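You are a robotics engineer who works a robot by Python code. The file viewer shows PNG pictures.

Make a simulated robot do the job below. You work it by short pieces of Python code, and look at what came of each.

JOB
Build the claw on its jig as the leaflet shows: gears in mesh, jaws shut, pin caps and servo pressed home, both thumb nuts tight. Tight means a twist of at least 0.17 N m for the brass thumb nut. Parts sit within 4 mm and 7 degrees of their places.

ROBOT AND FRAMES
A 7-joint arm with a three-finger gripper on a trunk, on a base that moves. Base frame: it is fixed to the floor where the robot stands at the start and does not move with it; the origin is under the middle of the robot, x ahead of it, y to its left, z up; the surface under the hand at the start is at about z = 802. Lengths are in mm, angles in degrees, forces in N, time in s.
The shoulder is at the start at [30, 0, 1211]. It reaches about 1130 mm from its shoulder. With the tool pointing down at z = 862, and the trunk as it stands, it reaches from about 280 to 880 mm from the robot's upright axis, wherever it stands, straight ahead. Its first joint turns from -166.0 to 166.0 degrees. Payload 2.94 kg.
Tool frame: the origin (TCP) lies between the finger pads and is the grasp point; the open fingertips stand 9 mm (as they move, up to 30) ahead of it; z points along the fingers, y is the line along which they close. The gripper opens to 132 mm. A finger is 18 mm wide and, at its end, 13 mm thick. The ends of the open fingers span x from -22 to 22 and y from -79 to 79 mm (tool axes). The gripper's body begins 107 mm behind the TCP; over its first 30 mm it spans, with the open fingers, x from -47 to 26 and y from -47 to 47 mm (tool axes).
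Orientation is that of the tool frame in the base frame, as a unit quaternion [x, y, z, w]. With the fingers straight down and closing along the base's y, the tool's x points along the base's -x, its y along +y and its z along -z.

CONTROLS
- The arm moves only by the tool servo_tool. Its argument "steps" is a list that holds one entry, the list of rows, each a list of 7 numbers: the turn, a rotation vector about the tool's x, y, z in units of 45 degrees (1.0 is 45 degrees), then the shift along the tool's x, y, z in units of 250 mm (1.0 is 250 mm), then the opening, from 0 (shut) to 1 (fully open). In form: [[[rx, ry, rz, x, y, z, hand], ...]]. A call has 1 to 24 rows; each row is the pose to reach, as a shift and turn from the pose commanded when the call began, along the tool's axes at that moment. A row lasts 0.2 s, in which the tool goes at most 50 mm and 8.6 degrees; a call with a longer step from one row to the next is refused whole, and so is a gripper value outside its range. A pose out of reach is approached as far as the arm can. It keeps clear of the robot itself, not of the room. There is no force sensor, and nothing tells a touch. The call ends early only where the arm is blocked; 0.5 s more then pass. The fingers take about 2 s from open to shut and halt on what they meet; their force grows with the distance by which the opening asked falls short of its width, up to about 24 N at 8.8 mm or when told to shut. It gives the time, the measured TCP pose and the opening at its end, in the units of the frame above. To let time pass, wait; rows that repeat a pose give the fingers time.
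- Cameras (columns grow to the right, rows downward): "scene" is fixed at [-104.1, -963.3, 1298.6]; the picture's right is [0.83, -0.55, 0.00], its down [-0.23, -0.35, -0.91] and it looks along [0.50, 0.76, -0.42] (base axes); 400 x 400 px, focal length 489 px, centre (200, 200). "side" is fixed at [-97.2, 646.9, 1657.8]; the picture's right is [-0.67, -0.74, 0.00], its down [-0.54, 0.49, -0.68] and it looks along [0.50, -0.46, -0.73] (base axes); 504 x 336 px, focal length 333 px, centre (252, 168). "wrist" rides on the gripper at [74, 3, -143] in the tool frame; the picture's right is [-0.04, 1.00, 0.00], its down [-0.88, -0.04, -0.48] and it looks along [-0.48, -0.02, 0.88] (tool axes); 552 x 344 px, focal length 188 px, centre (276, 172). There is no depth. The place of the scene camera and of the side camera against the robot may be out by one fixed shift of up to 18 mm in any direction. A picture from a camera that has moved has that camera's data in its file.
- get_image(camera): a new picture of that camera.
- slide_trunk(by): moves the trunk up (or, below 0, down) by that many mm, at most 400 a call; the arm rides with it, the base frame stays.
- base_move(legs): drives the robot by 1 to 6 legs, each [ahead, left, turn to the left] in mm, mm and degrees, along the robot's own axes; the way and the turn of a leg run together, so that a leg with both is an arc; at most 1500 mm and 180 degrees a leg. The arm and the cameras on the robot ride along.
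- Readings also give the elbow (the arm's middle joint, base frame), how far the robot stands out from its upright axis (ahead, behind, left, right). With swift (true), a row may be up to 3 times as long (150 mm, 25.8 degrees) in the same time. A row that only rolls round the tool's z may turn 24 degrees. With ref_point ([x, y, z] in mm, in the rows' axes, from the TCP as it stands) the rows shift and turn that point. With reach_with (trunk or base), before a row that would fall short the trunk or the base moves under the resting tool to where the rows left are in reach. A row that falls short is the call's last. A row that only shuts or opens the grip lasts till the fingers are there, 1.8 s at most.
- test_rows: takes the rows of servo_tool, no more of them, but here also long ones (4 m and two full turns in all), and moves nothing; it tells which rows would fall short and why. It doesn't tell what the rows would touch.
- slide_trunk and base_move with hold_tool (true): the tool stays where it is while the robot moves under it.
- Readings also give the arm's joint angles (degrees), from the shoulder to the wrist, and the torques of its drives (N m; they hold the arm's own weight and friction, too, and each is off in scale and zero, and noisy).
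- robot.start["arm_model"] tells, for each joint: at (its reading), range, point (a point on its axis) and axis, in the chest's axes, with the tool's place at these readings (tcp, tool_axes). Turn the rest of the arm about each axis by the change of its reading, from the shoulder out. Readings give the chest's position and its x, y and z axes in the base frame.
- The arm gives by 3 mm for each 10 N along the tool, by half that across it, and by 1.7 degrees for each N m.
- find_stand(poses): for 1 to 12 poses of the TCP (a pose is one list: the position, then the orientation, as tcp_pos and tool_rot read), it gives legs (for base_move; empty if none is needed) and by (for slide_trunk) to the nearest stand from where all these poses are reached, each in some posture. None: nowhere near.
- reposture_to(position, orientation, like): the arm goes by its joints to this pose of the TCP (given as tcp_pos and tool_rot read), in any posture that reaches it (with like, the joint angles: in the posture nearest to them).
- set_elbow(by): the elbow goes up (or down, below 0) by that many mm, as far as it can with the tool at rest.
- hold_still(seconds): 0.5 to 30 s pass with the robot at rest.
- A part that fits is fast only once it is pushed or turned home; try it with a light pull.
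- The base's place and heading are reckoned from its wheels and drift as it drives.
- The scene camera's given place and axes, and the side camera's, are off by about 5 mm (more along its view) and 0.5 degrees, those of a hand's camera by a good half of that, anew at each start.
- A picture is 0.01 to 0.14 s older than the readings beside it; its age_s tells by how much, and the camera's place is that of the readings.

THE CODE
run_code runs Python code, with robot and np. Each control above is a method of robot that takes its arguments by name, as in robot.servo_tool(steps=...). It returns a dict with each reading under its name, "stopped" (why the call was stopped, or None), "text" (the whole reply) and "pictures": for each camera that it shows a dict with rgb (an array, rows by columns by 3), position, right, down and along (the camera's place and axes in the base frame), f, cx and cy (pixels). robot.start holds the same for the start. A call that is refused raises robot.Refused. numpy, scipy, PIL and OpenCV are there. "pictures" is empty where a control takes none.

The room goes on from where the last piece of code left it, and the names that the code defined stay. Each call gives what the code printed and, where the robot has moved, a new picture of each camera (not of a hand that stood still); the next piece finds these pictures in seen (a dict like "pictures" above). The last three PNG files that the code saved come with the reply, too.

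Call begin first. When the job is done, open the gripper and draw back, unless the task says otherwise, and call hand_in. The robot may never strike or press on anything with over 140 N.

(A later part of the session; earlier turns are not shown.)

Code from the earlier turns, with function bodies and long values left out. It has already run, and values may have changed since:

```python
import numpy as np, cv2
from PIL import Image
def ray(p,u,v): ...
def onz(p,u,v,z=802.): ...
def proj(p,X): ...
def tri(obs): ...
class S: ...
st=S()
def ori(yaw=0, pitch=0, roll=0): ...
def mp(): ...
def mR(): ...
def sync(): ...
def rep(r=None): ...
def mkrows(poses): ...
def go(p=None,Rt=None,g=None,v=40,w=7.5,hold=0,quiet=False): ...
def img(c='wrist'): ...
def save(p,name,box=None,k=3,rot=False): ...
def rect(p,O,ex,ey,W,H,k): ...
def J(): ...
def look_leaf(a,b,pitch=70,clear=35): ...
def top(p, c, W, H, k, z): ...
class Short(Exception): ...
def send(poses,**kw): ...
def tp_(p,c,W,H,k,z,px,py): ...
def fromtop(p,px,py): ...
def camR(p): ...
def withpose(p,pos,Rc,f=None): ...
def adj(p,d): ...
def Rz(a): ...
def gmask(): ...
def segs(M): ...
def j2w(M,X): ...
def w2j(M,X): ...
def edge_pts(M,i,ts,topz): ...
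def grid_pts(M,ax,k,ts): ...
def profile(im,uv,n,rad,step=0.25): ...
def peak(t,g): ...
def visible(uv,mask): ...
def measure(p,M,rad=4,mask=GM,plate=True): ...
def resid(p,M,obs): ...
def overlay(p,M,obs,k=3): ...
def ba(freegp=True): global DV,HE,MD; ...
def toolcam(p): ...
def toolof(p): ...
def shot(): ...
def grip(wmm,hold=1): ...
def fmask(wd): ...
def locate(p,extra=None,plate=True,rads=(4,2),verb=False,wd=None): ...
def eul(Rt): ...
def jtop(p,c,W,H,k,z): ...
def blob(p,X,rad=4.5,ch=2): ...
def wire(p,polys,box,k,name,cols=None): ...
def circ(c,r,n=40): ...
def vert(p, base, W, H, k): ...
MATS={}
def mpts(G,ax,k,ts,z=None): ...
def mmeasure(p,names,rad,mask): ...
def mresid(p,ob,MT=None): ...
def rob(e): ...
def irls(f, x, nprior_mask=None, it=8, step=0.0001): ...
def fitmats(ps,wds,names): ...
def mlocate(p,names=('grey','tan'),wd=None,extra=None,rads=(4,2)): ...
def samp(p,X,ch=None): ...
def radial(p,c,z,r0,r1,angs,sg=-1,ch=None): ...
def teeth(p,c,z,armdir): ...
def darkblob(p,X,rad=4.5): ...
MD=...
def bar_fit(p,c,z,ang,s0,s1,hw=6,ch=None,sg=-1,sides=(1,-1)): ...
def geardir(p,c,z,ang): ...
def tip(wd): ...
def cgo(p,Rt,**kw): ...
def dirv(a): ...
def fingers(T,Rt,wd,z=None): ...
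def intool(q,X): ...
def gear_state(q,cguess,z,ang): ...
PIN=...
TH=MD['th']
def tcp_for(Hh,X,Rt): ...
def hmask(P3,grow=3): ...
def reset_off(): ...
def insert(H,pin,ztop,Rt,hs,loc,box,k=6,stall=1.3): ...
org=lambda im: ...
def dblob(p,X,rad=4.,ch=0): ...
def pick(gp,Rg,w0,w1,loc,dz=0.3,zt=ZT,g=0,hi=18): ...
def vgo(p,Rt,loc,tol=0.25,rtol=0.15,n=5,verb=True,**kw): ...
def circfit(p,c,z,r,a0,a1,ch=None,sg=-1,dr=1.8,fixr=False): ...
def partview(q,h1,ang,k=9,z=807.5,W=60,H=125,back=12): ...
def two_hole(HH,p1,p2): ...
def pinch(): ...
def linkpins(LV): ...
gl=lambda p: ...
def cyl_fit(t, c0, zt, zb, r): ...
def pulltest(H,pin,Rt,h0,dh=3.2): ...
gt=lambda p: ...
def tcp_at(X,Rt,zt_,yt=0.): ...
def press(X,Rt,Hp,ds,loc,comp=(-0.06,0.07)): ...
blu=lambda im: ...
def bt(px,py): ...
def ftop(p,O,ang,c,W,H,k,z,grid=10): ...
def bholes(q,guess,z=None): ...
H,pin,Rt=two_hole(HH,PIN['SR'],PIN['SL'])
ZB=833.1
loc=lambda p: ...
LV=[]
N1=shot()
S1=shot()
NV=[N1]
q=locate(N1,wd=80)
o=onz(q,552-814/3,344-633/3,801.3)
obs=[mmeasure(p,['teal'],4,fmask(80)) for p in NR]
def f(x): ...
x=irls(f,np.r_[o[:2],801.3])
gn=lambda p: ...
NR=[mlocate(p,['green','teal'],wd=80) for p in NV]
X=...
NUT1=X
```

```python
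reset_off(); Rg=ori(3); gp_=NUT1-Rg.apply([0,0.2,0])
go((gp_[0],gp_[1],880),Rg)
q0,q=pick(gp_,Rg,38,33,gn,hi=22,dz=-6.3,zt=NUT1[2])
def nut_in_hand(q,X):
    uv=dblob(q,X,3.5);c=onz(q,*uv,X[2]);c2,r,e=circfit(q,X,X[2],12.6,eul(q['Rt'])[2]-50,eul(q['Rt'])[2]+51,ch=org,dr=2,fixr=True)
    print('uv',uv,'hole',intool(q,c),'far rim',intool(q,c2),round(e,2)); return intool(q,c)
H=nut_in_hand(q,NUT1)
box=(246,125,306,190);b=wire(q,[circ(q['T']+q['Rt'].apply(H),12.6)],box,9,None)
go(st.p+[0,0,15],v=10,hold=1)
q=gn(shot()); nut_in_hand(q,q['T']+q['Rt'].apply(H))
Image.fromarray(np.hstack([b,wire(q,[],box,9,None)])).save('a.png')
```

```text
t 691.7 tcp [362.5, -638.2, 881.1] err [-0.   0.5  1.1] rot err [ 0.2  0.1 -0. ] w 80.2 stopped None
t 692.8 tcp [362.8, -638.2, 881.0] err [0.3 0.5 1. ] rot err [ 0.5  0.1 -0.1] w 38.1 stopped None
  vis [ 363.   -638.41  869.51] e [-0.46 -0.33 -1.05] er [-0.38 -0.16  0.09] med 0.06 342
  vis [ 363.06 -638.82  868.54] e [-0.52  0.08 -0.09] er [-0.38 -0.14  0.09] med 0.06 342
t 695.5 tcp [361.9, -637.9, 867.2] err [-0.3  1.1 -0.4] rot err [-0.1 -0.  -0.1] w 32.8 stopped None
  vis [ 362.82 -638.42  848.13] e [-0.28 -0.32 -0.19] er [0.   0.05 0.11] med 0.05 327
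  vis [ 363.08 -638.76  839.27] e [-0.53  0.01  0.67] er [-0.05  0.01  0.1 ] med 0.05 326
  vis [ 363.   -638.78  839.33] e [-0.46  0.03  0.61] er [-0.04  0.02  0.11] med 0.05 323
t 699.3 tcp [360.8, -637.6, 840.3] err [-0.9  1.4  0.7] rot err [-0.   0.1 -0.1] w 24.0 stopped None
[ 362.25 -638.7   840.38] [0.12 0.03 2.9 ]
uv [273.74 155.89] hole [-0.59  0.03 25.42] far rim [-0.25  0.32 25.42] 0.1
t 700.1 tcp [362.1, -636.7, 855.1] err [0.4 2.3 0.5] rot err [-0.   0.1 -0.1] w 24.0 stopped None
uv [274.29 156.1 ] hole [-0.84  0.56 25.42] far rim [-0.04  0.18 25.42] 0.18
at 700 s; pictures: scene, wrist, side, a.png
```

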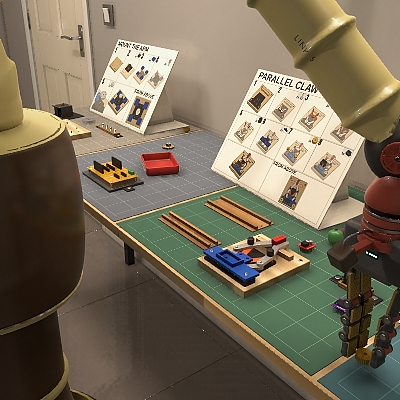

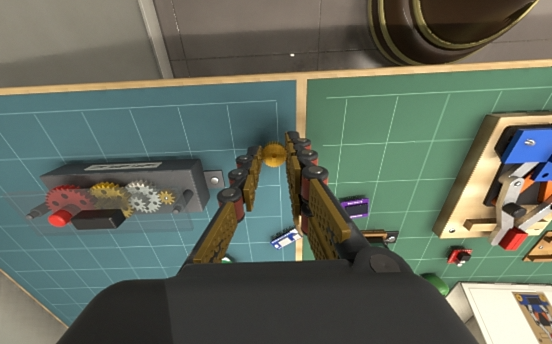

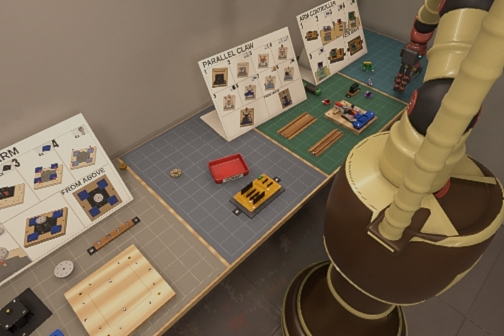

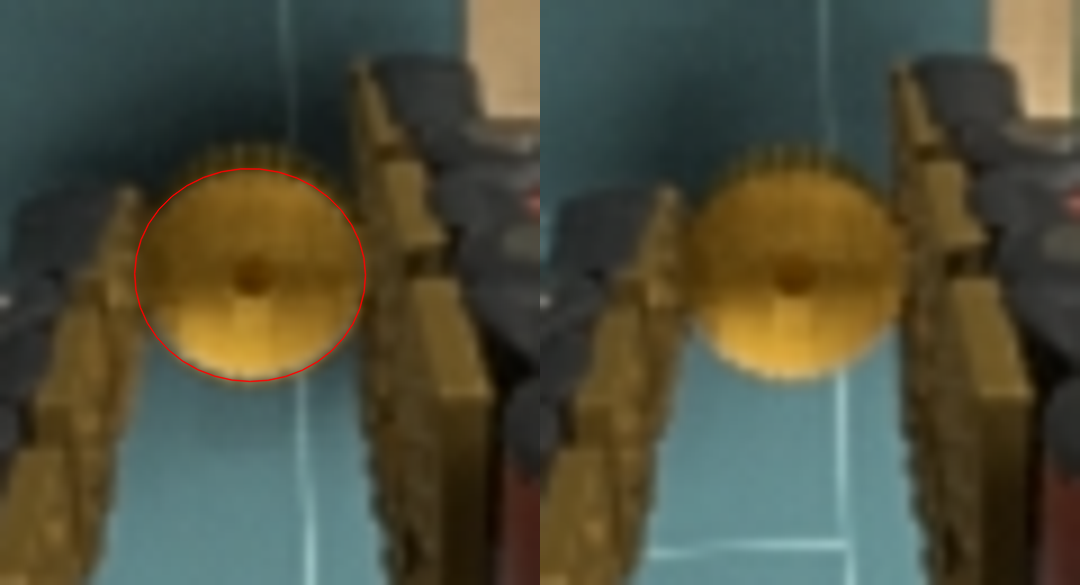

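```python
go(st.p+[0,0,70]); reset_off()
go((370,-480,920),ori(70)); go((*PIN['SR'][:2],900),ori(112)); print(J())
H=np.array([-0.2,0.25,39.2]);Rt=ori(112);pin=PIN['SR']
HM=hmask([np.vstack([circ((0,0,25),14),circ((0,0,39),14)])])
loc=lambda p:locate(p,HM)
q=vgo(tcp_for(H,pin+[0,0,ZB+16],Rt),Rt,loc,tol=0.6,n=3)
q=vgo(tcp_for(H,pin+[0,0,ZB+8],Rt),Rt,loc,tol=0.3,n=6)
nut_in_hand(q,q['T']+q['Rt'].apply([0,0,25.42]))
q,ok=insert(H,pin,ZB,Rt,(6,4.5,3,1.5,0),loc,(251,130,301,180),k=6,stall=1.2)
```

```text
t 700.9 tcp [362.7, -639.7, 923.9] err [ 1.  -0.7 -0.7] rot err [-0.   0.1 -0.1] w 24.0 stopped None
t 703.1 tcp [370.9, -479.5, 920.8] err [0.9 0.5 0.8] rot err [ 0.4 -0.2  0. ] w 24.0 stopped None
t 704.7 tcp [346.7, -400.1, 900.1] err [0.8 1.8 0.1] rot err [0.1 0.1 0.2] w 24.0 stopped None
[51.8, 18.7, 41.2, 93.8, 0.0, 26.2, -163.9]
  vis [ 346.62 -401.78  888.99] e [-0.4  -0.19 -0.69] er [-0.19 -0.18 -0.04] med 0.06 409
  vis [ 346.09 -401.83  887.89] e [ 0.13 -0.14  0.41] er [-0.2  -0.17 -0.04] med 0.06 412
  vis [ 346.44 -402.24  880.72] e [-0.22  0.27 -0.42] er [-0.19 -0.18 -0.02] med 0.06 401
  vis [ 346.41 -401.31  879.84] e [-0.19 -0.66  0.46] er [-0.21 -0.2  -0.03] med 0.06 406
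  vis [ 346.54 -401.68  880.02] e [-0.32 -0.29  0.28] er [-0.2  -0.21 -0.03] med 0.06 402
  vis [ 346.48 -401.66  879.97] e [-0.26 -0.31  0.33] er [-0.2  -0.21 -0.02] med 0.06 403
  vis [ 345.61 -401.43  881.09] e [ 0.61 -0.54 -0.79] er [-0.2  -0.18 -0.02] med 0.06 408
  vis [ 346.92 -402.62  880.11] e [-0.7   0.65  0.19] er [-0.2  -0.22 -0.02] med 0.06 402
uv [274.18 155.81] hole [-0.53  0.46 25.42] far rim [-0.35  0.25 25.42] 0.11
6 hole-pin [-0.38 -0.15  5.92] eul [  0.11  -0.27 112.02] [-26.25, -19.9, -6.34] 24.0 med 0.06
4.5 hole-pin [-0.09  0.67  4.83] eul [  0.09  -0.2  112.02] [-25.43, -19.44, -6.17] 24.0 med 0.06
3 hole-pin [0.23 0.36 3.15] eul [  0.06  -0.21 111.99] [-24.76, -18.18, -5.36] 24.0 med 0.06
1.5 hole-pin [0.23 0.36 3.14] eul [  0.03  -0.2  112.  ] [-23.65, -18.35, -4.82] 24.0 med 0.06
stall
at 714 s; pictures: scene, wrist, side, a.png
```

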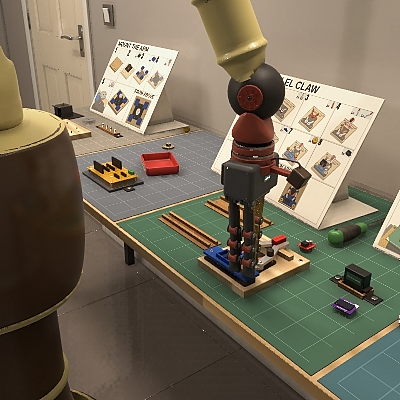

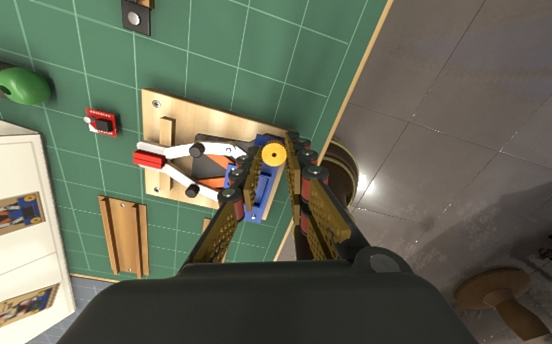

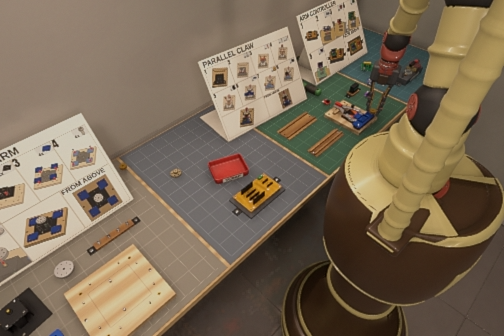

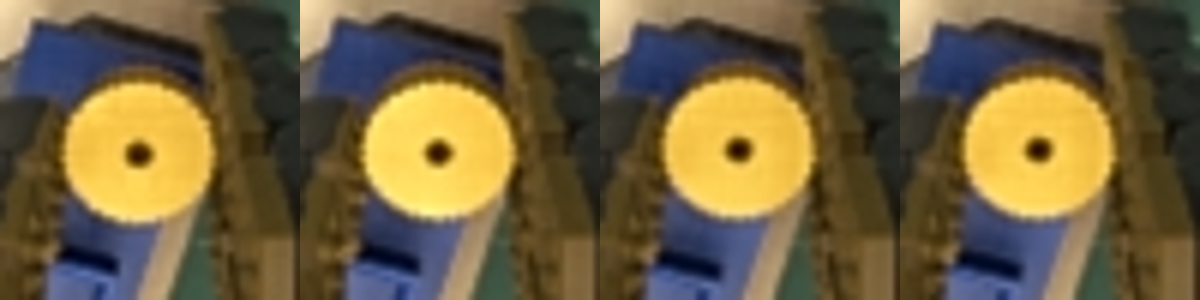

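```python
def turn(H,pin,yaws,h,push=1.0,box=(251,130,301,180),follow=True):
    ims=[]
    for y in yaws:
        Rt=ori(y); cgo(tcp_for(H,pin+[0,0,ZB+h-push],Rt),Rt,v=2,w=6,hold=2); q=loc(shot())
        e=q['T']+q['Rt'].apply(H)-pin-[0,0,ZB]; ye=(eul(q['Rt'])[2]-y+180)%360-180
        print(y,'e',e,'yaw lag %.2f'%ye,'tilt',eul(q['Rt'])[:2],'tq',st.last['joint torques'][1:],'j7',J()[6],'w',st.last['gripper_width'],'med %.2f'%q['med'])
        if follow: h=min(h,e[2])
        ims.append(wire(q,[],box,5,None))
    n=6
    while len(ims)%n: ims.append(ims[0]*0)
    Image.fromarray(np.vstack([np.hstack(ims[i:i+n]) for i in range(0,len(ims),n)])).save('a.png'); return h
H=np.array([0.0,0.25,39.2])
h=turn(H,pin,[97,82,52,22,-8,-38],3.15,push=1.2)
```

```text
97 e [0.44 0.14 3.15] yaw lag -0.16 tilt [ 0.01 -0.19] tq [-23.43, -17.8, -4.51, -0.25, 0.51, -0.06] j7 -149.3 w 24.0 med 0.07
82 e [0.38 0.11 3.18] yaw lag -0.19 tilt [-0.01 -0.17] tq [-22.91, -17.58, -4.74, -0.38, 0.69, 0.0] j7 -134.4 w 24.0 med 0.04
52 e [0.41 0.01 3.12] yaw lag 0.23 tilt [-0.1  -0.19] tq [-24.48, -17.81, -4.08, -0.37, 0.58, -0.14] j7 -105.1 w 24.0 med 0.03
22 e [ 0.15 -0.08  3.07] yaw lag -0.02 tilt [-0.   -0.02] tq [-23.95, -17.34, -4.55, -0.34, 0.85, -0.11] j7 -74.1 w 24.0 med 0.07
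-8 e [-0.16 -0.15  2.89] yaw lag -0.17 tilt [ 0.05 -0.19] tq [-23.96, -17.32, -3.8, -0.28, 0.76, -0.09] j7 -44.5 w 24.0 med 0.07
-38 e [-0.25 -0.18  2.79] yaw lag 0.16 tilt [ 0.17 -0.25] tq [-23.19, -17.55, -4.62, -0.28, 0.66, -0.14] j7 -15.0 w 24.0 med 0.07
at 722 s; pictures: scene, wrist, side, a.png
```

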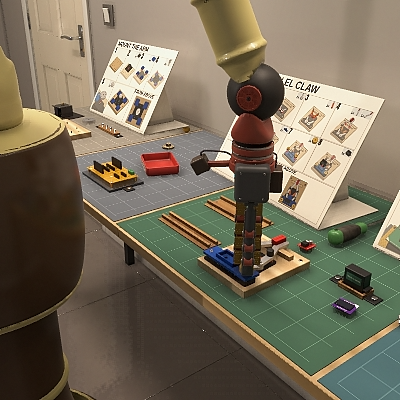

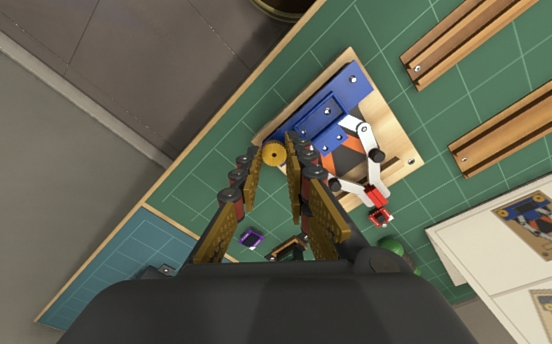

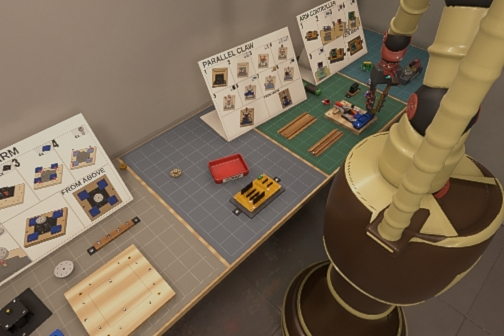

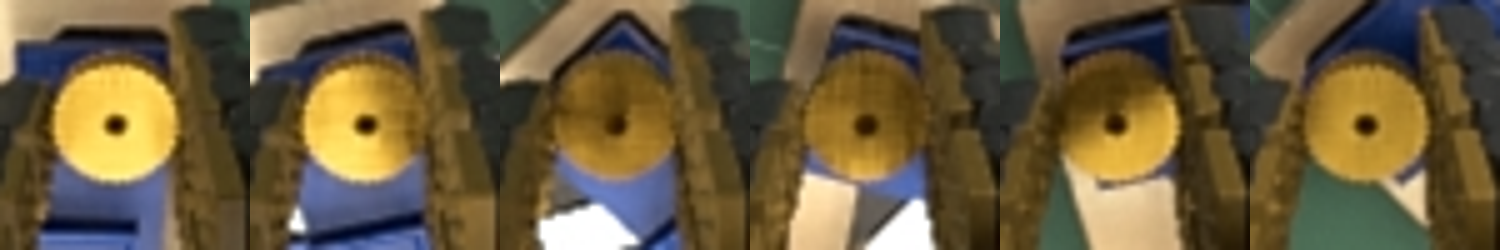

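```python
H=np.array([0.3,0.25,39.2])
h=turn(H,pin,[-68,-98,-128,-158,-188,-215],h,push=1.0)
```

```text
-68 e [ 0.02 -0.02  2.94] yaw lag -0.12 tilt [0.   0.11] tq [-24.16, -18.47, -5.42, -0.56, 0.27, 0.03] j7 15.5 w 24.0 med 0.07
-98 e [-0.05  0.21  2.73] yaw lag -0.21 tilt [-0.1   0.18] tq [-23.53, -19.23, -6.26, -0.41, 0.14, 0.03] j7 45.5 w 24.0 med 0.06
-128 e [-0.01  0.34  2.72] yaw lag 0.18 tilt [-0.19  0.07] tq [-24.32, -17.69, -4.89, -0.31, 0.48, -0.17] j7 75.0 w 24.0 med 0.05
-158 e [0.12 0.37 2.43] yaw lag -0.11 tilt [-0.05  0.31] tq [-24.17, -17.14, -4.6, -0.27, 0.48, -0.08] j7 105.2 w 24.0 med 0.05
-188 e [0.19 0.26 2.34] yaw lag -0.03 tilt [-0.2   0.16] tq [-23.64, -19.07, -5.73, -0.35, 0.27, -0.03] j7 135.3 w 24.0 med 0.06
-215 e [0.35 0.07 2.29] yaw lag -0.15 tilt [-0.13  0.05] tq [-23.9, -17.59, -4.29, -0.4, 0.64, -0.07] j7 162.5 w 24.0 med 0.05
at 732 s; pictures: scene, wrist, side, a.png
```

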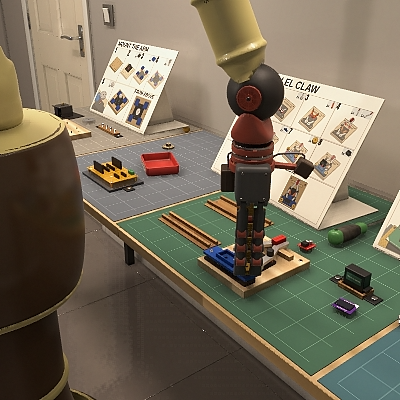

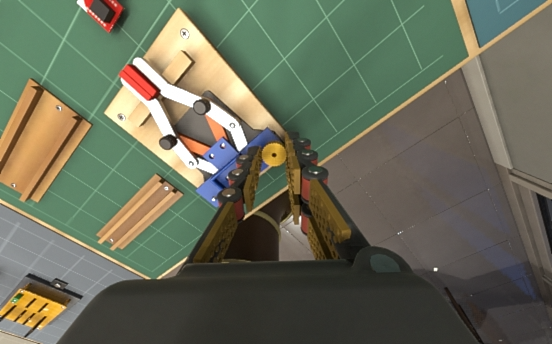

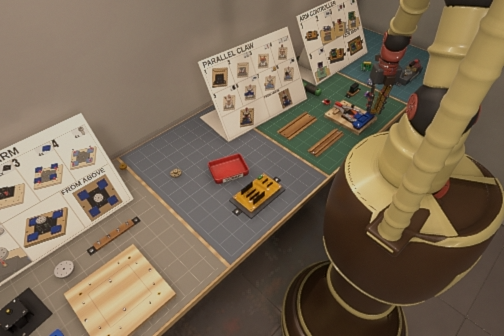

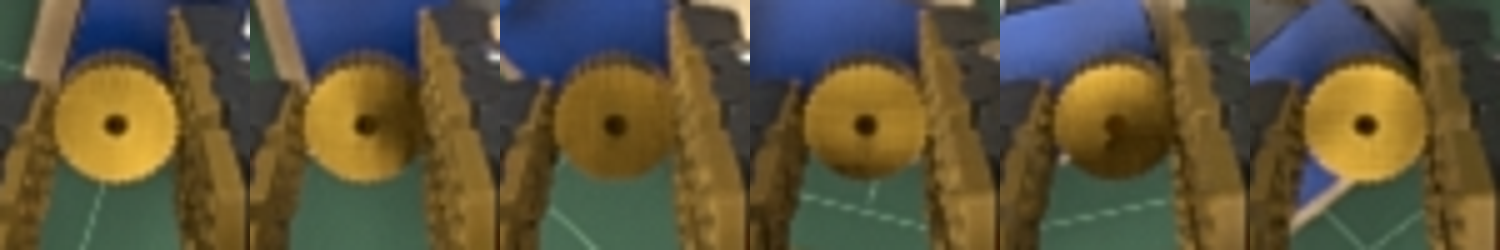

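```python
def regrip(H,pin,h,y0,y1):
    Rt=ori(y0); cgo(tcp_for(H,pin+[0,0,ZB+h],Rt),Rt,v=2,hold=1); grip(33,3)
    Hc=np.array([0,0,H[2]])
    for y in np.linspace(y0,y1,4):
        Rt=ori(y); cgo(tcp_for(Hc,pin+[0,0,ZB+h+2.5],Rt),Rt,v=2,w=8,hold=0)
    q=vgo(tcp_for(H,pin+[0,0,ZB+h+0.1],Rt),Rt,loc,tol=0.4,n=4,verb=False)
    grip(0,3); q=loc(shot()); e=q['T']+q['Rt'].apply(H)-pin-[0,0,ZB]; print('regripped',e,st.last['joint torques'][1:])
    return H+[0,0,e[2]-h]
H=regrip(H,pin,2.3,-215,112); print(H)
h=turn(H,pin,[82,52,22,-8,-38,-68,-98,-128,-158,-188,-215],2.3,push=0.8)
```

```text
t 733.5 tcp [345.6, -400.9, 873.5] err [ 0.8  1.2 -0.5] rot err [ 0.1 -0.3 -0.2] w 33.1 stopped None
t 746.1 tcp [346.5, -400.4, 874.4] err [1.5 1.7 0.3] rot err [0.3 0.2 0. ] w 24.1 stopped None
regripped [ 0.37 -0.12  2.89] [-25.28, -18.9, -6.04, -0.52, 0.36, 0.03]
[ 0.3   0.25 39.79]
82 e [ 0.4  -0.27  2.21] yaw lag 0.19 tilt [-0.19  0.01] tq [-24.07, -19.01, -4.83, -0.31, 0.42, -0.04] j7 -134.7 w 24.1 med 0.03
52 e [ 0.17 -0.33  2.2 ] yaw lag -0.13 tilt [-0.22  0.1 ] tq [-23.58, -17.99, -4.49, -0.36, 0.52, 0.0] j7 -104.1 w 24.1 med 0.03
22 e [-0.15 -0.22  2.18] yaw lag 0.17 tilt [-0.18 -0.14] tq [-24.06, -17.76, -4.45, -0.3, 0.58, -0.05] j7 -74.5 w 24.1 med 0.07
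-8 e [-0.47 -0.17  2.02] yaw lag -0.08 tilt [-0.11 -0.24] tq [-23.5, -18.94, -6.26, -0.24, 0.17, -0.11] j7 -44.3 w 24.1 med 0.06
-38 e [-0.53 -0.03  1.88] yaw lag -0.10 tilt [-0.07 -0.2 ] tq [-23.48, -18.85, -6.55, -0.05, 0.07, -0.02] j7 -14.0 w 24.1 med 0.07
-68 e [-0.04  0.01  2.05] yaw lag -0.03 tilt [-0.18  0.09] tq [-23.97, -18.29, -4.72, -0.28, 0.62, -0.11] j7 15.9 w 24.1 med 0.07
-98 e [-0.12  0.23  1.85] yaw lag -0.22 tilt [-0.17  0.09] tq [-23.63, -18.24, -4.59, -0.23, 0.47, -0.07] j7 45.8 w 24.1 med 0.06
-128 e [0.04 0.38 1.91] yaw lag -0.05 tilt [-0.2   0.11] tq [-24.25, -18.32, -5.06, -0.23, 0.37, 0.04] j7 75.1 w 24.1 med 0.06
-158 e [0.1  0.4  1.54] yaw lag -0.25 tilt [-0.16  0.33] tq [-24.47, -17.46, -5.07, -0.2, 0.42, -0.09] j7 105.3 w 24.1 med 0.05
-188 e [0.26 0.28 1.54] yaw lag -0.23 tilt [-0.08  0.16] tq [-23.96, -18.5, -5.79, -0.36, 0.08, -0.04] j7 135.7 w 24.1 med 0.05
-215 e [0.41 0.07 1.46] yaw lag 0.16 tilt [-0.16  0.16] tq [-23.93, -17.93, -4.86, -0.5, 0.55, -0.02] j7 162.0 w 24.1 med 0.05
at 764 s; pictures: scene, wrist, side, a.png
```

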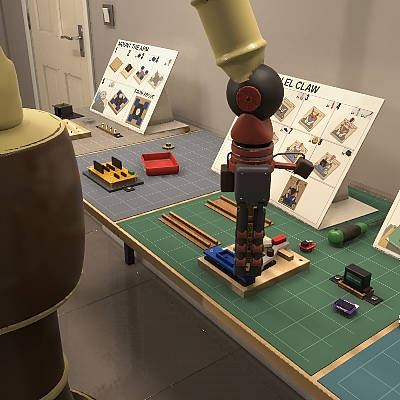

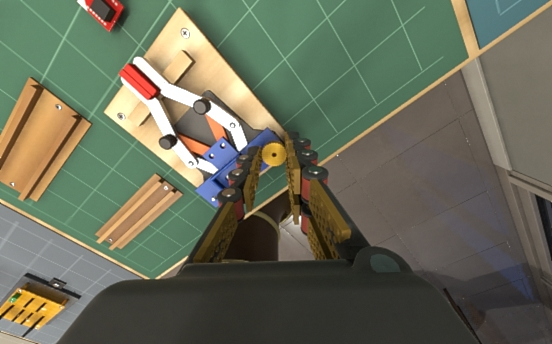

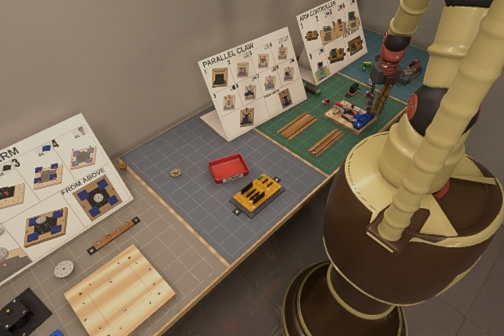

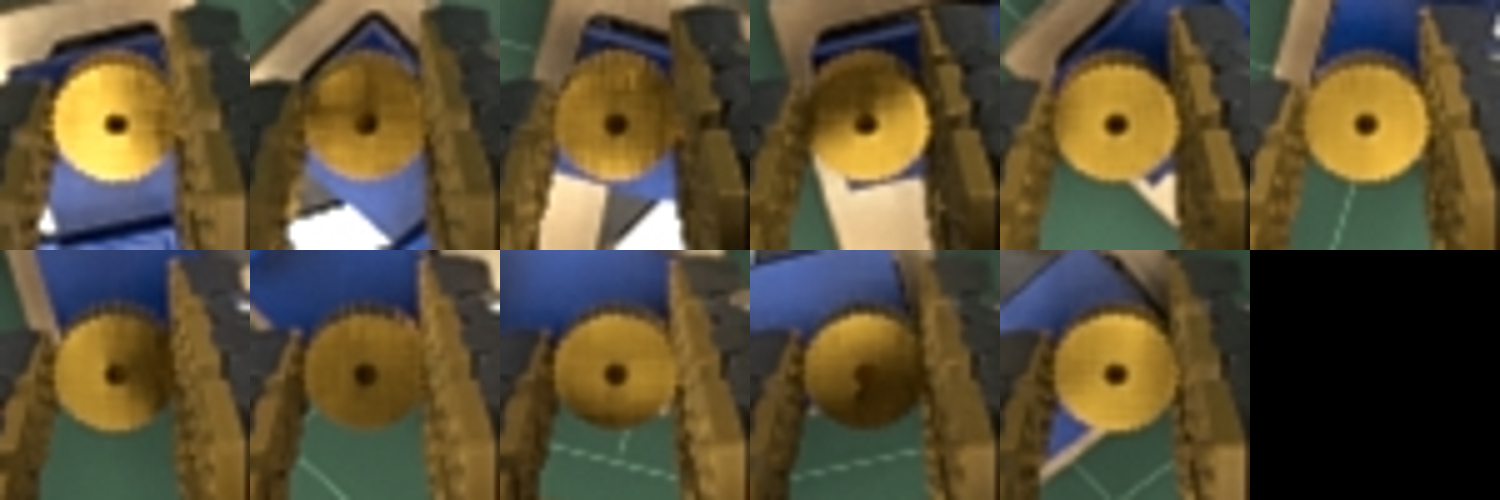

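```python
def regrip(H,pin,h,y0,y1):
    Rt=ori(y0); cgo(tcp_for(H,pin+[0,0,ZB+h],Rt),Rt,v=2,hold=1); grip(33,3)
    H=np.array([H[0],H[1],39.2]);Hc=np.array([0,0,H[2]])
    for y in np.linspace(y0,y1,4):
        Rt=ori(y); cgo(tcp_for(Hc,pin+[0,0,ZB+h+2.5],Rt),Rt,v=2,w=8,hold=0)
    q=vgo(tcp_for(H,pin+[0,0,ZB+h],Rt),Rt,loc,tol=0.4,n=4,verb=False)
    grip(0,3); q=loc(shot()); e=q['T']+q['Rt'].apply(H)-pin-[0,0,ZB]; print('regripped',e,st.last['joint torques'][1:])
    return H+[0,0,e[2]-h]
H=regrip(H,pin,1.45,-215,112); print(H)
h=turn(H,pin,[82,52,22,-8,-38,-68,-98,-128,-158,-188,-215],1.45,push=0.6)
```

```text
t 765.5 tcp [346.2, -401.1, 874.7] err [1.4 1.  1. ] rot err [0.4 0.1 0.1] w 32.9 stopped None
t 779.0 tcp [346.5, -400.7, 873.9] err [0.8 1.4 0.6] rot err [-0.  -0.  -0.2] w 24.0 stopped None
regripped [0.02 0.65 1.87] [-25.46, -21.22, -7.0, 0.01, -0.22, -0.02]
[ 0.3   0.25 39.62]
82 e [0.38 0.7  1.45] yaw lag 0.19 tilt [ 0.1  -0.38] tq [-25.51, -20.98, -7.01, -0.28, -0.07, -0.13] j7 -134.8 w 24.0 med 0.04
52 e [0.57 0.4  1.53] yaw lag -0.12 tilt [ 0.   -0.11] tq [-26.29, -19.72, -6.23, -0.37, 0.46, 0.04] j7 -104.5 w 24.0 med 0.03
22 e [0.56 0.2  1.47] yaw lag -0.04 tilt [-0.09 -0.33] tq [-23.99, -18.63, -4.85, -0.26, 0.66, -0.14] j7 -74.9 w 24.0 med 0.07
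-8 e [ 0.34 -0.18  1.3 ] yaw lag -0.19 tilt [ 0.04 -0.38] tq [-24.77, -18.89, -5.28, -0.28, 0.86, -0.08] j7 -44.7 w 24.0 med 0.07
-38 e [ 0.1  -0.33  1.23] yaw lag -0.22 tilt [ 0.11 -0.29] tq [-25.17, -18.27, -4.41, -0.02, 0.89, -0.01] j7 -14.3 w 24.0 med 0.07
-68 e [ 0.32 -0.61  1.42] yaw lag -0.05 tilt [-0.21 -0.06] tq [-24.38, -17.36, -4.38, -0.09, 0.7, 0.12] j7 16.3 w 24.0 med 0.07
-98 e [-0.13 -0.45  1.15] yaw lag -0.17 tilt [-0.23 -0.23] tq [-24.44, -18.84, -5.45, 0.24, 0.2, 0.11] j7 46.7 w 24.0 med 0.06
-128 e [-0.32 -0.18  1.13] yaw lag -0.10 tilt [-0.14 -0.42] tq [-24.57, -18.3, -4.61, 0.39, -0.05, 0.06] j7 76.8 w 24.0 med 0.05
-158 e [-0.31  0.1   0.79] yaw lag -0.17 tilt [ 0.08 -0.1 ] tq [-25.9, -19.22, -5.96, 0.11, 0.18, 0.0] j7 106.6 w 24.0 med 0.05
-188 e [-0.24  0.21  0.85] yaw lag 0.20 tilt [-0.02 -0.29] tq [-24.14, -18.14, -6.56, 0.13, 0.09, 0.09] j7 136.4 w 24.0 med 0.07
-215 e [0.01 0.24 0.67] yaw lag -0.12 tilt [-0.08 -0.21] tq [-24.69, -19.97, -6.32, -0.24, -0.25, -0.01] j7 163.0 w 24.0 med 0.05
at 797 s; pictures: scene, wrist, side, a.png
```

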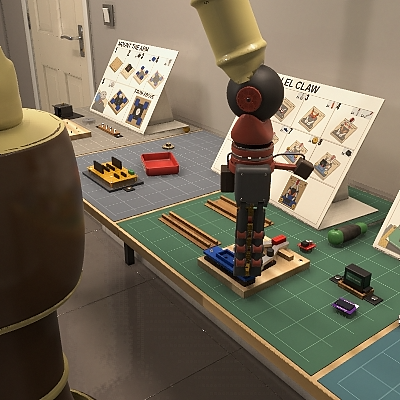

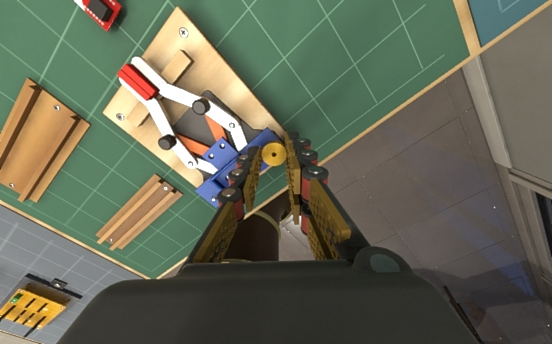

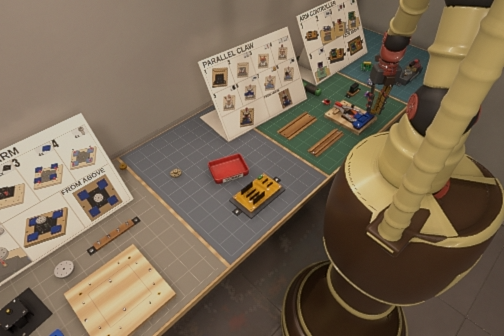

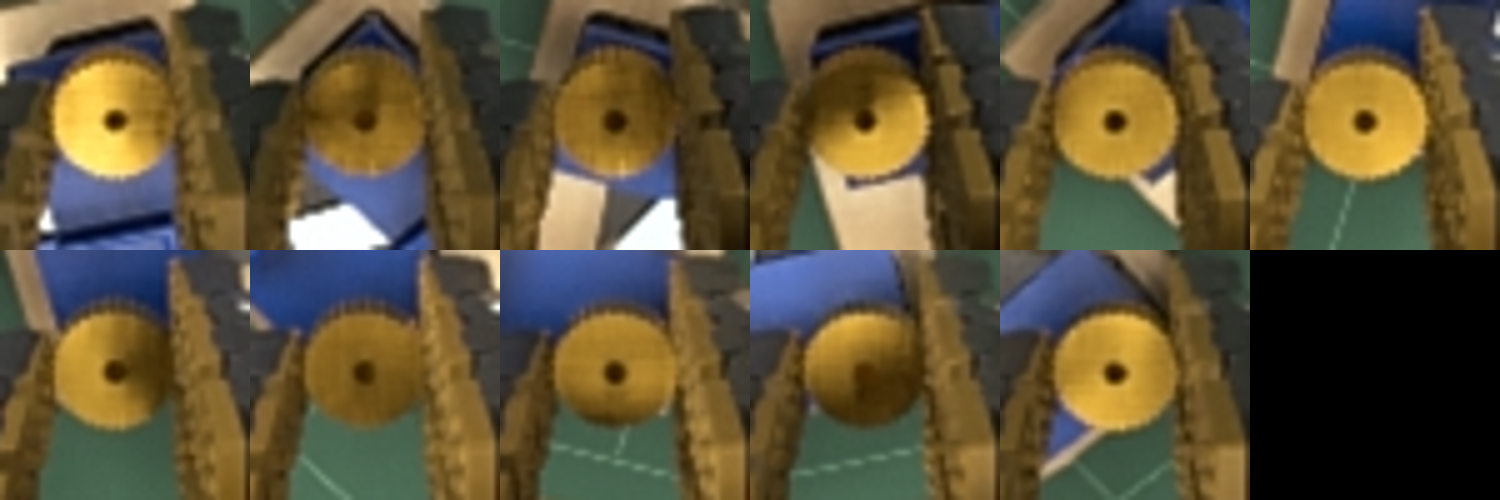

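```python
H=regrip(H,pin,0.7,-215,112); print(H)
h=turn(H,pin,[82,52,22,-8,-38,-68,-98,-128,-158,-188,-215],0.7,push=0.4)
```

```text
t 798.6 tcp [345.8, -402.2, 874.5] err [ 0.3 -0.1  1.5] rot err [ 0.2  0.2 -0.2] w 32.8 stopped None
t 811.5 tcp [345.8, -402.5, 872.6] err [ 0.1 -0.4  0. ] rot err [-0.1 -0.2  0. ] w 23.8 stopped None
regripped [0.21 0.03 1.1 ] [-25.62, -19.75, -5.94, -0.46, 0.17, -0.03]
[ 0.3   0.25 39.6 ]
82 e [0.27 0.03 0.68] yaw lag 0.06 tilt [-0.01 -0.18] tq [-25.69, -20.27, -6.65, -0.18, 0.09, -0.06] j7 -134.6 w 23.8 med 0.04
52 e [0.23 0.02 0.72] yaw lag 0.22 tilt [-0.04 -0.18] tq [-26.08, -18.97, -5.05, -0.26, 0.51, -0.01] j7 -105.0 w 23.8 med 0.03
22 e [0.07 0.02 0.71] yaw lag 0.07 tilt [-0.1  -0.28] tq [-26.09, -20.73, -7.76, -0.21, -0.04, -0.14] j7 -74.9 w 23.8 med 0.07
-8 e [-0.13 -0.07  0.5 ] yaw lag -0.29 tilt [ 0.   -0.29] tq [-26.02, -20.72, -7.14, -0.26, -0.26, -0.09] j7 -44.3 w 23.8 med 0.07
-38 e [-0.18 -0.04  0.41] yaw lag -0.14 tilt [ 0.04 -0.16] tq [-25.67, -18.94, -4.65, -0.01, 0.73, -0.06] j7 -14.1 w 23.8 med 0.07
-68 e [ 0.23 -0.19  0.58] yaw lag -0.00 tilt [-0.11 -0.03] tq [-25.33, -18.41, -4.54, -0.07, 0.75, 0.11] j7 16.0 w 23.8 med 0.07
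-98 e [ 0.03 -0.08  0.36] yaw lag -0.10 tilt [-0.1  -0.22] tq [-24.63, -17.42, -3.99, -0.29, 0.54, -0.05] j7 46.2 w 23.8 med 0.06
-128 e [-0.01  0.09  0.41] yaw lag -0.15 tilt [-0.01  0.  ] tq [-25.05, -17.97, -3.44, -0.08, 0.94, 0.05] j7 75.6 w 23.8 med 0.05
-158 e [-0.08  0.12  0.04] yaw lag 0.12 tilt [0.02 0.06] tq [-24.04, -18.99, -6.34, -0.09, 0.02, -0.03] j7 106.0 w 23.8 med 0.05
-188 e [-0.    0.12  0.18] yaw lag 0.00 tilt [-0.13 -0.1 ] tq [-24.5, -19.52, -6.67, -0.13, -0.19, -0.14] j7 135.8 w 23.8 med 0.07
-215 e [0.13 0.11 0.01] yaw lag 0.01 tilt [-0.19 -0.21] tq [-24.11, -18.24, -5.02, -0.25, 0.7, -0.09] j7 162.5 w 23.8 med 0.05
at 829 s; pictures: scene, wrist, side, a.png
```

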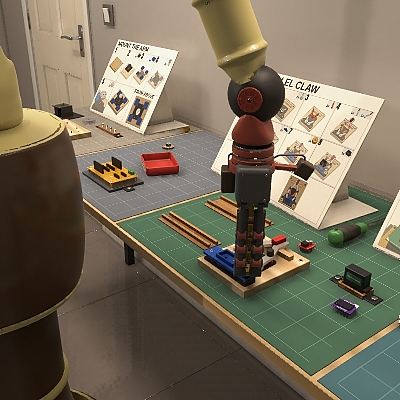

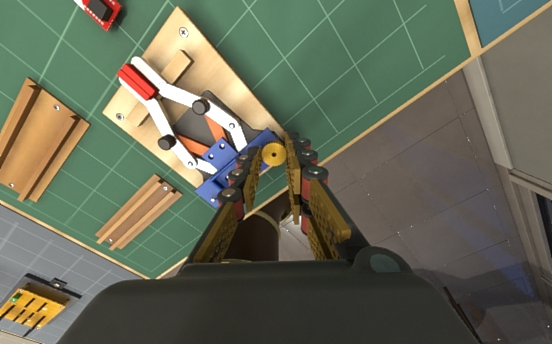

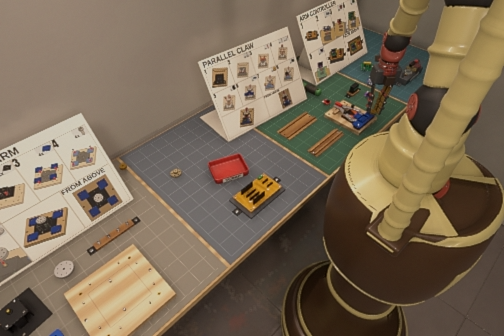

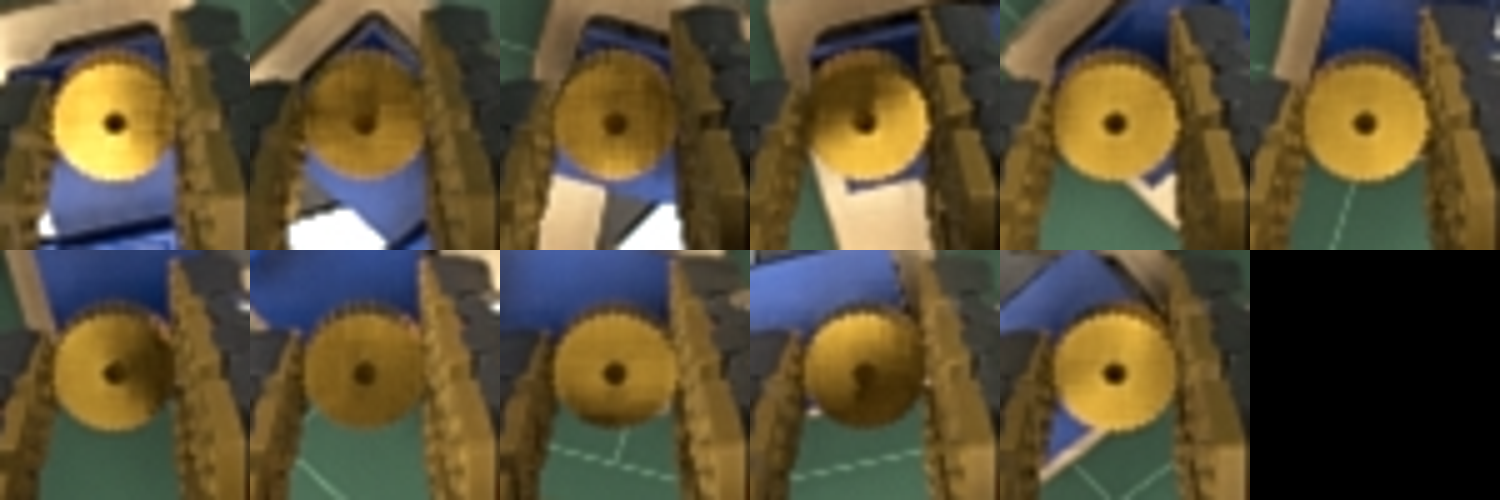

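```python
H=regrip(H,pin,0.3,-215,112); print(H)
h=turn(H,pin,[82,52,22,-8,-38,-68,-98,-128,-158,-188,-215],0.3,push=0.3)
```

```text
t 830.9 tcp [345.7, -401.2, 873.8] err [0.2 0.9 1.2] rot err [0.4 0.  0.1] w 32.7 stopped None
t 843.5 tcp [346.3, -400.2, 872.3] err [0.6 1.9 0.1] rot err [ 0.  -0.2 -0.1] w 24.1 stopped None
regripped [ 0.3  -0.26  0.68] [-24.64, -19.94, -6.56, -0.45, 0.37, 0.09]
[ 0.3   0.25 39.58]
82 e [ 0.22 -0.3   0.37] yaw lag 0.15 tilt [-0.    0.14] tq [-25.05, -18.47, -4.71, -0.02, 0.89, 0.07] j7 -134.0 w 24.1 med 0.04
52 e [ 0.13 -0.09  0.37] yaw lag -0.30 tilt [-0.13  0.03] tq [-25.51, -18.65, -4.44, -0.11, 0.97, 0.06] j7 -103.9 w 23.5 med 0.03
22 e [-0.05 -0.04  0.32] yaw lag -0.15 tilt [-0.19 -0.09] tq [-26.07, -19.61, -5.12, -0.26, 0.63, 0.0] j7 -74.1 w 23.5 med 0.06
-8 e [-0.24 -0.04  0.18] yaw lag -0.01 tilt [-0.14 -0.34] tq [-24.89, -18.98, -5.0, -0.24, 0.66, 0.01] j7 -44.5 w 23.5 med 0.06
-38 e [-0.45  0.14  0.1 ] yaw lag 0.05 tilt [ 0.06 -0.16] tq [-26.25, -19.54, -5.36, -0.35, 0.66, 0.12] j7 -14.5 w 23.5 med 0.07
-68 e [0.04 0.13 0.3 ] yaw lag 0.41 tilt [-0.01  0.36] tq [-25.69, -20.3, -6.71, -0.15, -0.04, 0.09] j7 15.0 w 23.5 med 0.07
-98 e [0.11 0.39 0.15] yaw lag 0.31 tilt [-0.29  0.21] tq [-25.97, -21.13, -7.48, 0.08, -0.34, 0.14] j7 45.3 w 23.5 med 0.05
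-128 e [0.41 0.57 0.27] yaw lag 0.30 tilt [-0.13  0.07] tq [-25.88, -19.08, -5.72, -0.2, 0.66, 0.15] j7 74.9 w 23.5 med 0.07
-158 e [0.96 0.58 0.1 ] yaw lag -0.07 tilt [-0.   0.4] tq [-25.12, -20.03, -5.8, -0.64, 0.39, 0.09] j7 104.7 w 23.7 med 0.04
-188 e [0.97 0.03 0.42] yaw lag 0.36 tilt [-0.01 -0.02] tq [-24.6, -18.76, -4.65, -0.09, 0.4, 0.09] j7 135.6 w 23.7 med 0.05
-215 e [ 0.28 -0.1   0.31] yaw lag 0.20 tilt [0.07 0.07] tq [-25.2, -19.28, -5.07, -0.27, 0.69, 0.17] j7 162.7 w 23.7 med 0.05
at 861 s; pictures: scene, wrist, side, a.png
```

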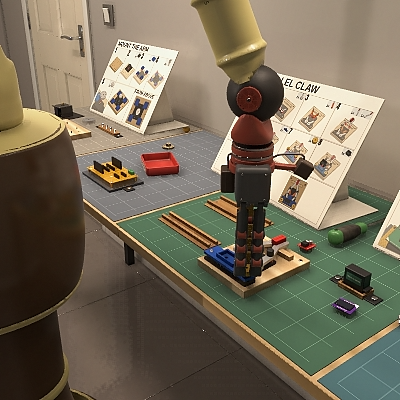

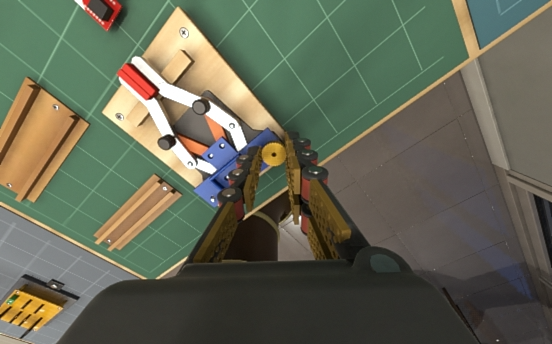

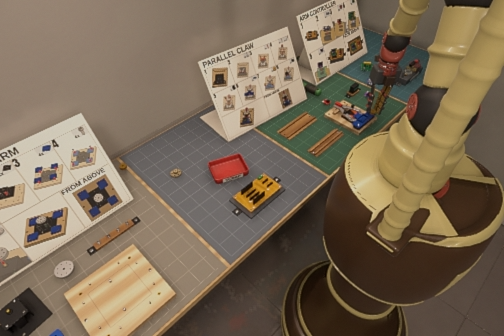

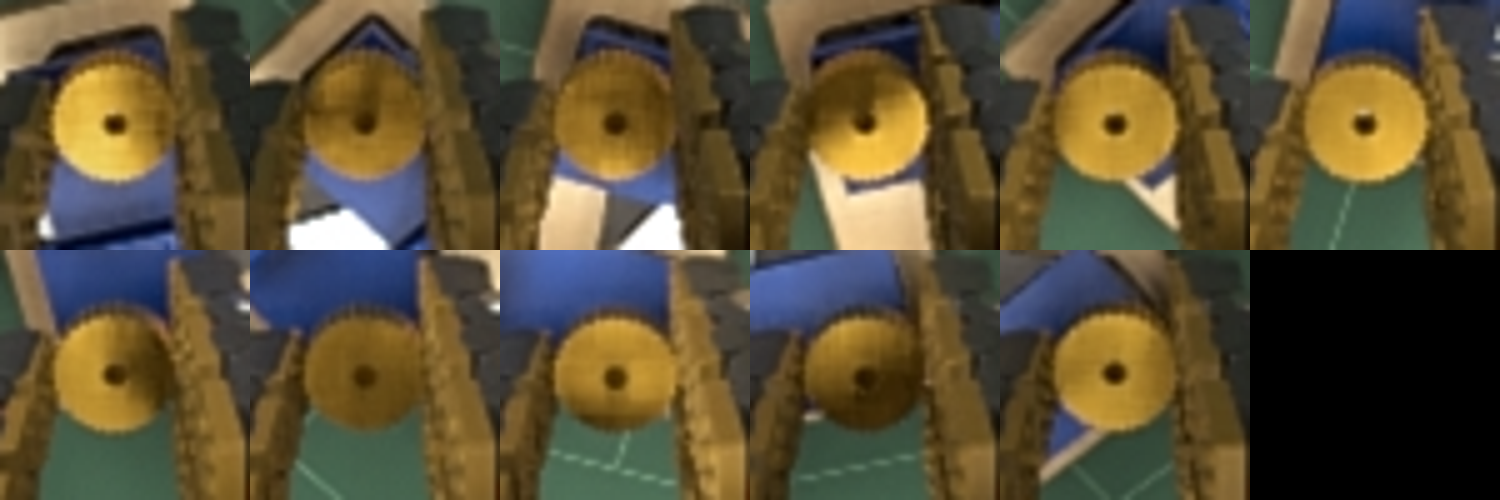

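```python
def twist_stats(H,pin,h,y0,step,n,hold=0,vis=True,w=8):
    out=[]
    for i in range(1,n+1):
        y=y0-step*i;Rt=ori(y); cgo(tcp_for(H,pin+[0,0,ZB+h],Rt),Rt,v=2,w=w,hold=hold); tq=st.last['joint torques'][6]
        lag=0
        if vis: q=loc(shot()); lag=(eul(q['Rt'])[2]-y+180)%360-180
        out.append((tq,lag))
    out=np.array(out); print('tq',out[:,0],'\n   mean %.3f +- %.3f; lag %.3f +- %.3f'%(out[:,0].mean(),out[:,0].std()/n**.5,out[:,1].mean(),out[:,1].std()/n**.5)); return y
Rt=ori(-215); cgo(tcp_for(H,pin+[0,0,ZB+0.2],Rt),Rt,v=2,hold=1); grip(33,3)
Hc=np.array([0.2,0.2,39.2])
for y in (-215,-130,-45,40):
    Rt=ori(y); cgo(tcp_for(Hc,pin+[0,0,ZB+2.5],Rt),Rt,v=2,w=8,hold=0)
print('free'); y=twist_stats(Hc,pin,2.5,40,5,16)
Rt=ori(40); cgo(tcp_for(Hc,pin+[0,0,ZB+2.5],Rt),Rt)
q=vgo(tcp_for(Hc,pin+[0,0,ZB-0.3],Rt),Rt,loc,tol=0.4,n=4,verb=False); grip(0,3)
print('gripped'); y=twist_stats(Hc,pin,-0.3,40,5,16)
print([robot.hold_still(seconds=0.5)['joint torques'][6] for i in range(12)])
```

```text
t 862.9 tcp [345.3, -400.1, 873.0] err [-0.2  2.   0.5] rot err [-0.  -0.1 -0. ] w 32.8 stopped None
free
tq [ 0.09 -0.03 -0.06 -0.04  0.04 -0.09 -0.08 -0.05 -0.03 -0.07 -0.05  0.   -0.12 -0.05 -0.07 -0.02] 
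   mean -0.039 +- 0.012; lag 0.000 +- 0.039
t 887.1 tcp [345.0, -400.5, 871.0] err [-0.3  2.9 -0.3] rot err [ 0.  0. -0.] w 24.1 stopped None
gripped
tq [ 0.16  0.13 -0.14  0.18  0.18 -0.12  0.02  0.13  0.09  0.11  0.1   0.02  0.13  0.05  0.06 -0.07] 
   mean 0.064 +- 0.024; lag 0.387 +- 0.038
[-0.08, 0.0, -0.17, -0.05, 0.01, -0.1, 0.02, -0.09, -0.06, -0.02, -0.03, -0.05]
at 902 s; pictures: scene, wrist, side
```

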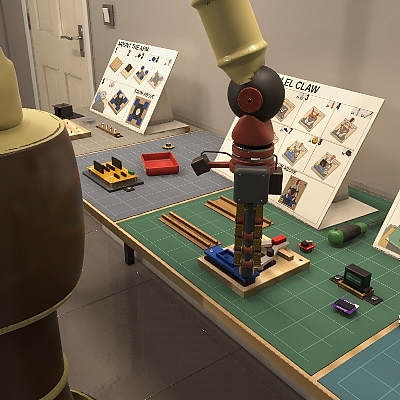

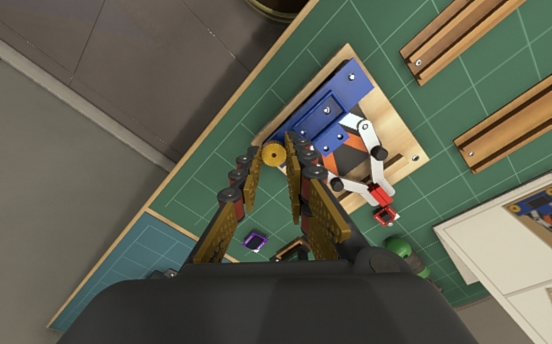

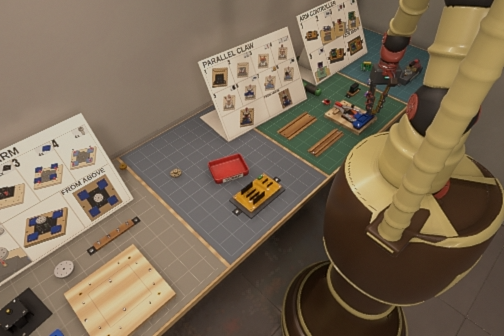

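```python
Rt=ori(-40)
for hh in (-0.3,3,5,7,8.5,10,11.5):
    cgo(tcp_for(Hc,pin+[0,0,ZB+hh],Rt),Rt,v=2,hold=1); q=loc(shot()); e=q['T']+q['Rt'].apply(Hc)-pin-[0,0,ZB]
    print(hh,e,'lag %.1f'%(hh-e[2]),st.last['joint torques'][1:4],st.last['gripper_width'])
    if e[2]>1.8: break
cgo(tcp_for(Hc,pin+[0,0,ZB+e[2]],Rt),Rt,v=3,hold=1); grip(33,3)
```

```text
-0.3 [-0.54  0.21 -0.2 ] lag -0.1 [-25.15, -19.81, -6.93] 23.4
3 [-0.53  0.19 -0.19] lag 3.2 [-29.53, -23.06, -7.55] 23.4
5 [-0.54  0.21 -0.19] lag 5.2 [-33.42, -25.6, -8.68] 23.4
7 [-0.47  0.05  1.69] lag 5.3 [-33.36, -26.1, -8.5] 23.4
8.5 [-0.47  0.01  8.73] lag -0.2 [-26.09, -20.16, -6.78] 0.2
t 907.1 tcp [345.3, -403.2, 880.1] err [ 0.3  0.4 -0.2] rot err [-0.   0.3  0.1] w 33.0 stopped None
at 907 s; pictures: scene, wrist, side
```

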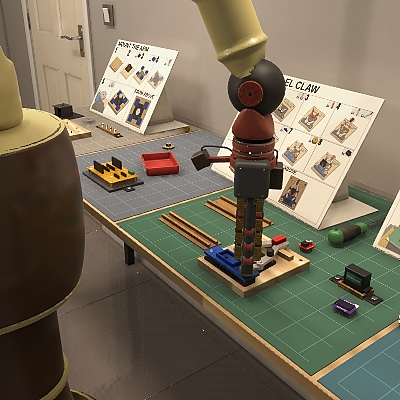

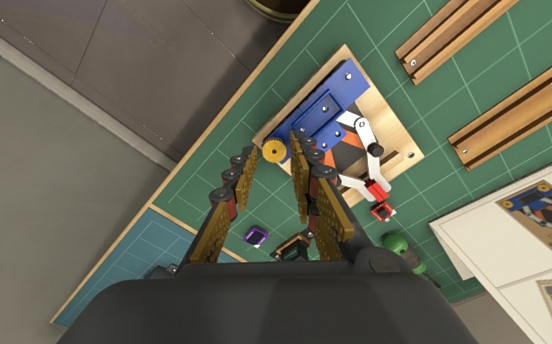

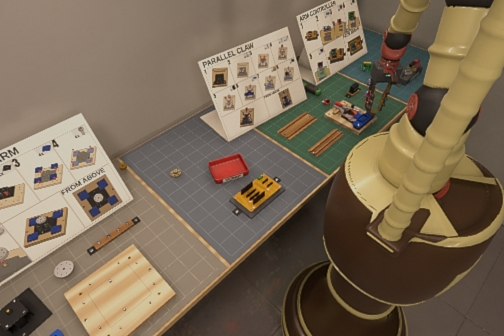

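```python
import inspect
print(st.p, eul(st.R), J(), st.off)
go(st.p+[0,0,50],v=10); reset_off()
go((400,-300,950),ori(0)); 
go((470,-200,950),ori(10)); 
go((540,100,950),ori(45)); 
go((600,330,950),ori(90)); print(J())
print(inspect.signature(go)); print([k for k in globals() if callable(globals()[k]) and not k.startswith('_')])
```

```text
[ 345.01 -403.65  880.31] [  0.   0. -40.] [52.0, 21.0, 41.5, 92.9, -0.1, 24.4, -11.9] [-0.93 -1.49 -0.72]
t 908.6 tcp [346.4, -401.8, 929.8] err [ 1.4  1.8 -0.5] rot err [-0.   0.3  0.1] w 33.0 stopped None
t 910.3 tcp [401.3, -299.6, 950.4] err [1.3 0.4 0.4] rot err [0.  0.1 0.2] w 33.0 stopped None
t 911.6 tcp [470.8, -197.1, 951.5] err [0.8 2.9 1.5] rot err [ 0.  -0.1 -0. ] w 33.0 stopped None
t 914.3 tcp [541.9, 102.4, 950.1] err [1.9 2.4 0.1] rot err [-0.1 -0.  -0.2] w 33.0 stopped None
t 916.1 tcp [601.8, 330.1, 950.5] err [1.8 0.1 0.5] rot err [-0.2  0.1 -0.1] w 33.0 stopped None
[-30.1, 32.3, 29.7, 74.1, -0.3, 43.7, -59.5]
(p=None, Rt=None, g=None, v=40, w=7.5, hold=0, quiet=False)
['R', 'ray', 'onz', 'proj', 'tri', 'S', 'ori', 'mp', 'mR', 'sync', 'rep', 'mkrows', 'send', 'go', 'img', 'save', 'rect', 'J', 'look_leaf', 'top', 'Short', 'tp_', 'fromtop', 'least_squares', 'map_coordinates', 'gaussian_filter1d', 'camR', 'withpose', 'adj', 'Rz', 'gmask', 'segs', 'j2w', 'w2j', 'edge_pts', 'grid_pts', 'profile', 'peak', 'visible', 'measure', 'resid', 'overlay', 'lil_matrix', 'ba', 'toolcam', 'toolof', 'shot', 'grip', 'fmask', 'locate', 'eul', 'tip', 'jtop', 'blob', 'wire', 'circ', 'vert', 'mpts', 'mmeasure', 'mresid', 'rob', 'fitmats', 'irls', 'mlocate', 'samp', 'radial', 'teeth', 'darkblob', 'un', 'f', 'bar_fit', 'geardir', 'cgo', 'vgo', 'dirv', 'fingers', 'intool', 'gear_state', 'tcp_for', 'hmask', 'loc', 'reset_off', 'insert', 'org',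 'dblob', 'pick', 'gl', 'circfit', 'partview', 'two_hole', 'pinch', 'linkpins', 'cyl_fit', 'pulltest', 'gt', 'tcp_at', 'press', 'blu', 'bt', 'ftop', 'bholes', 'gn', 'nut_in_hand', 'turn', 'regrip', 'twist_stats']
at 916 s; pictures: scene, wrist, side
```

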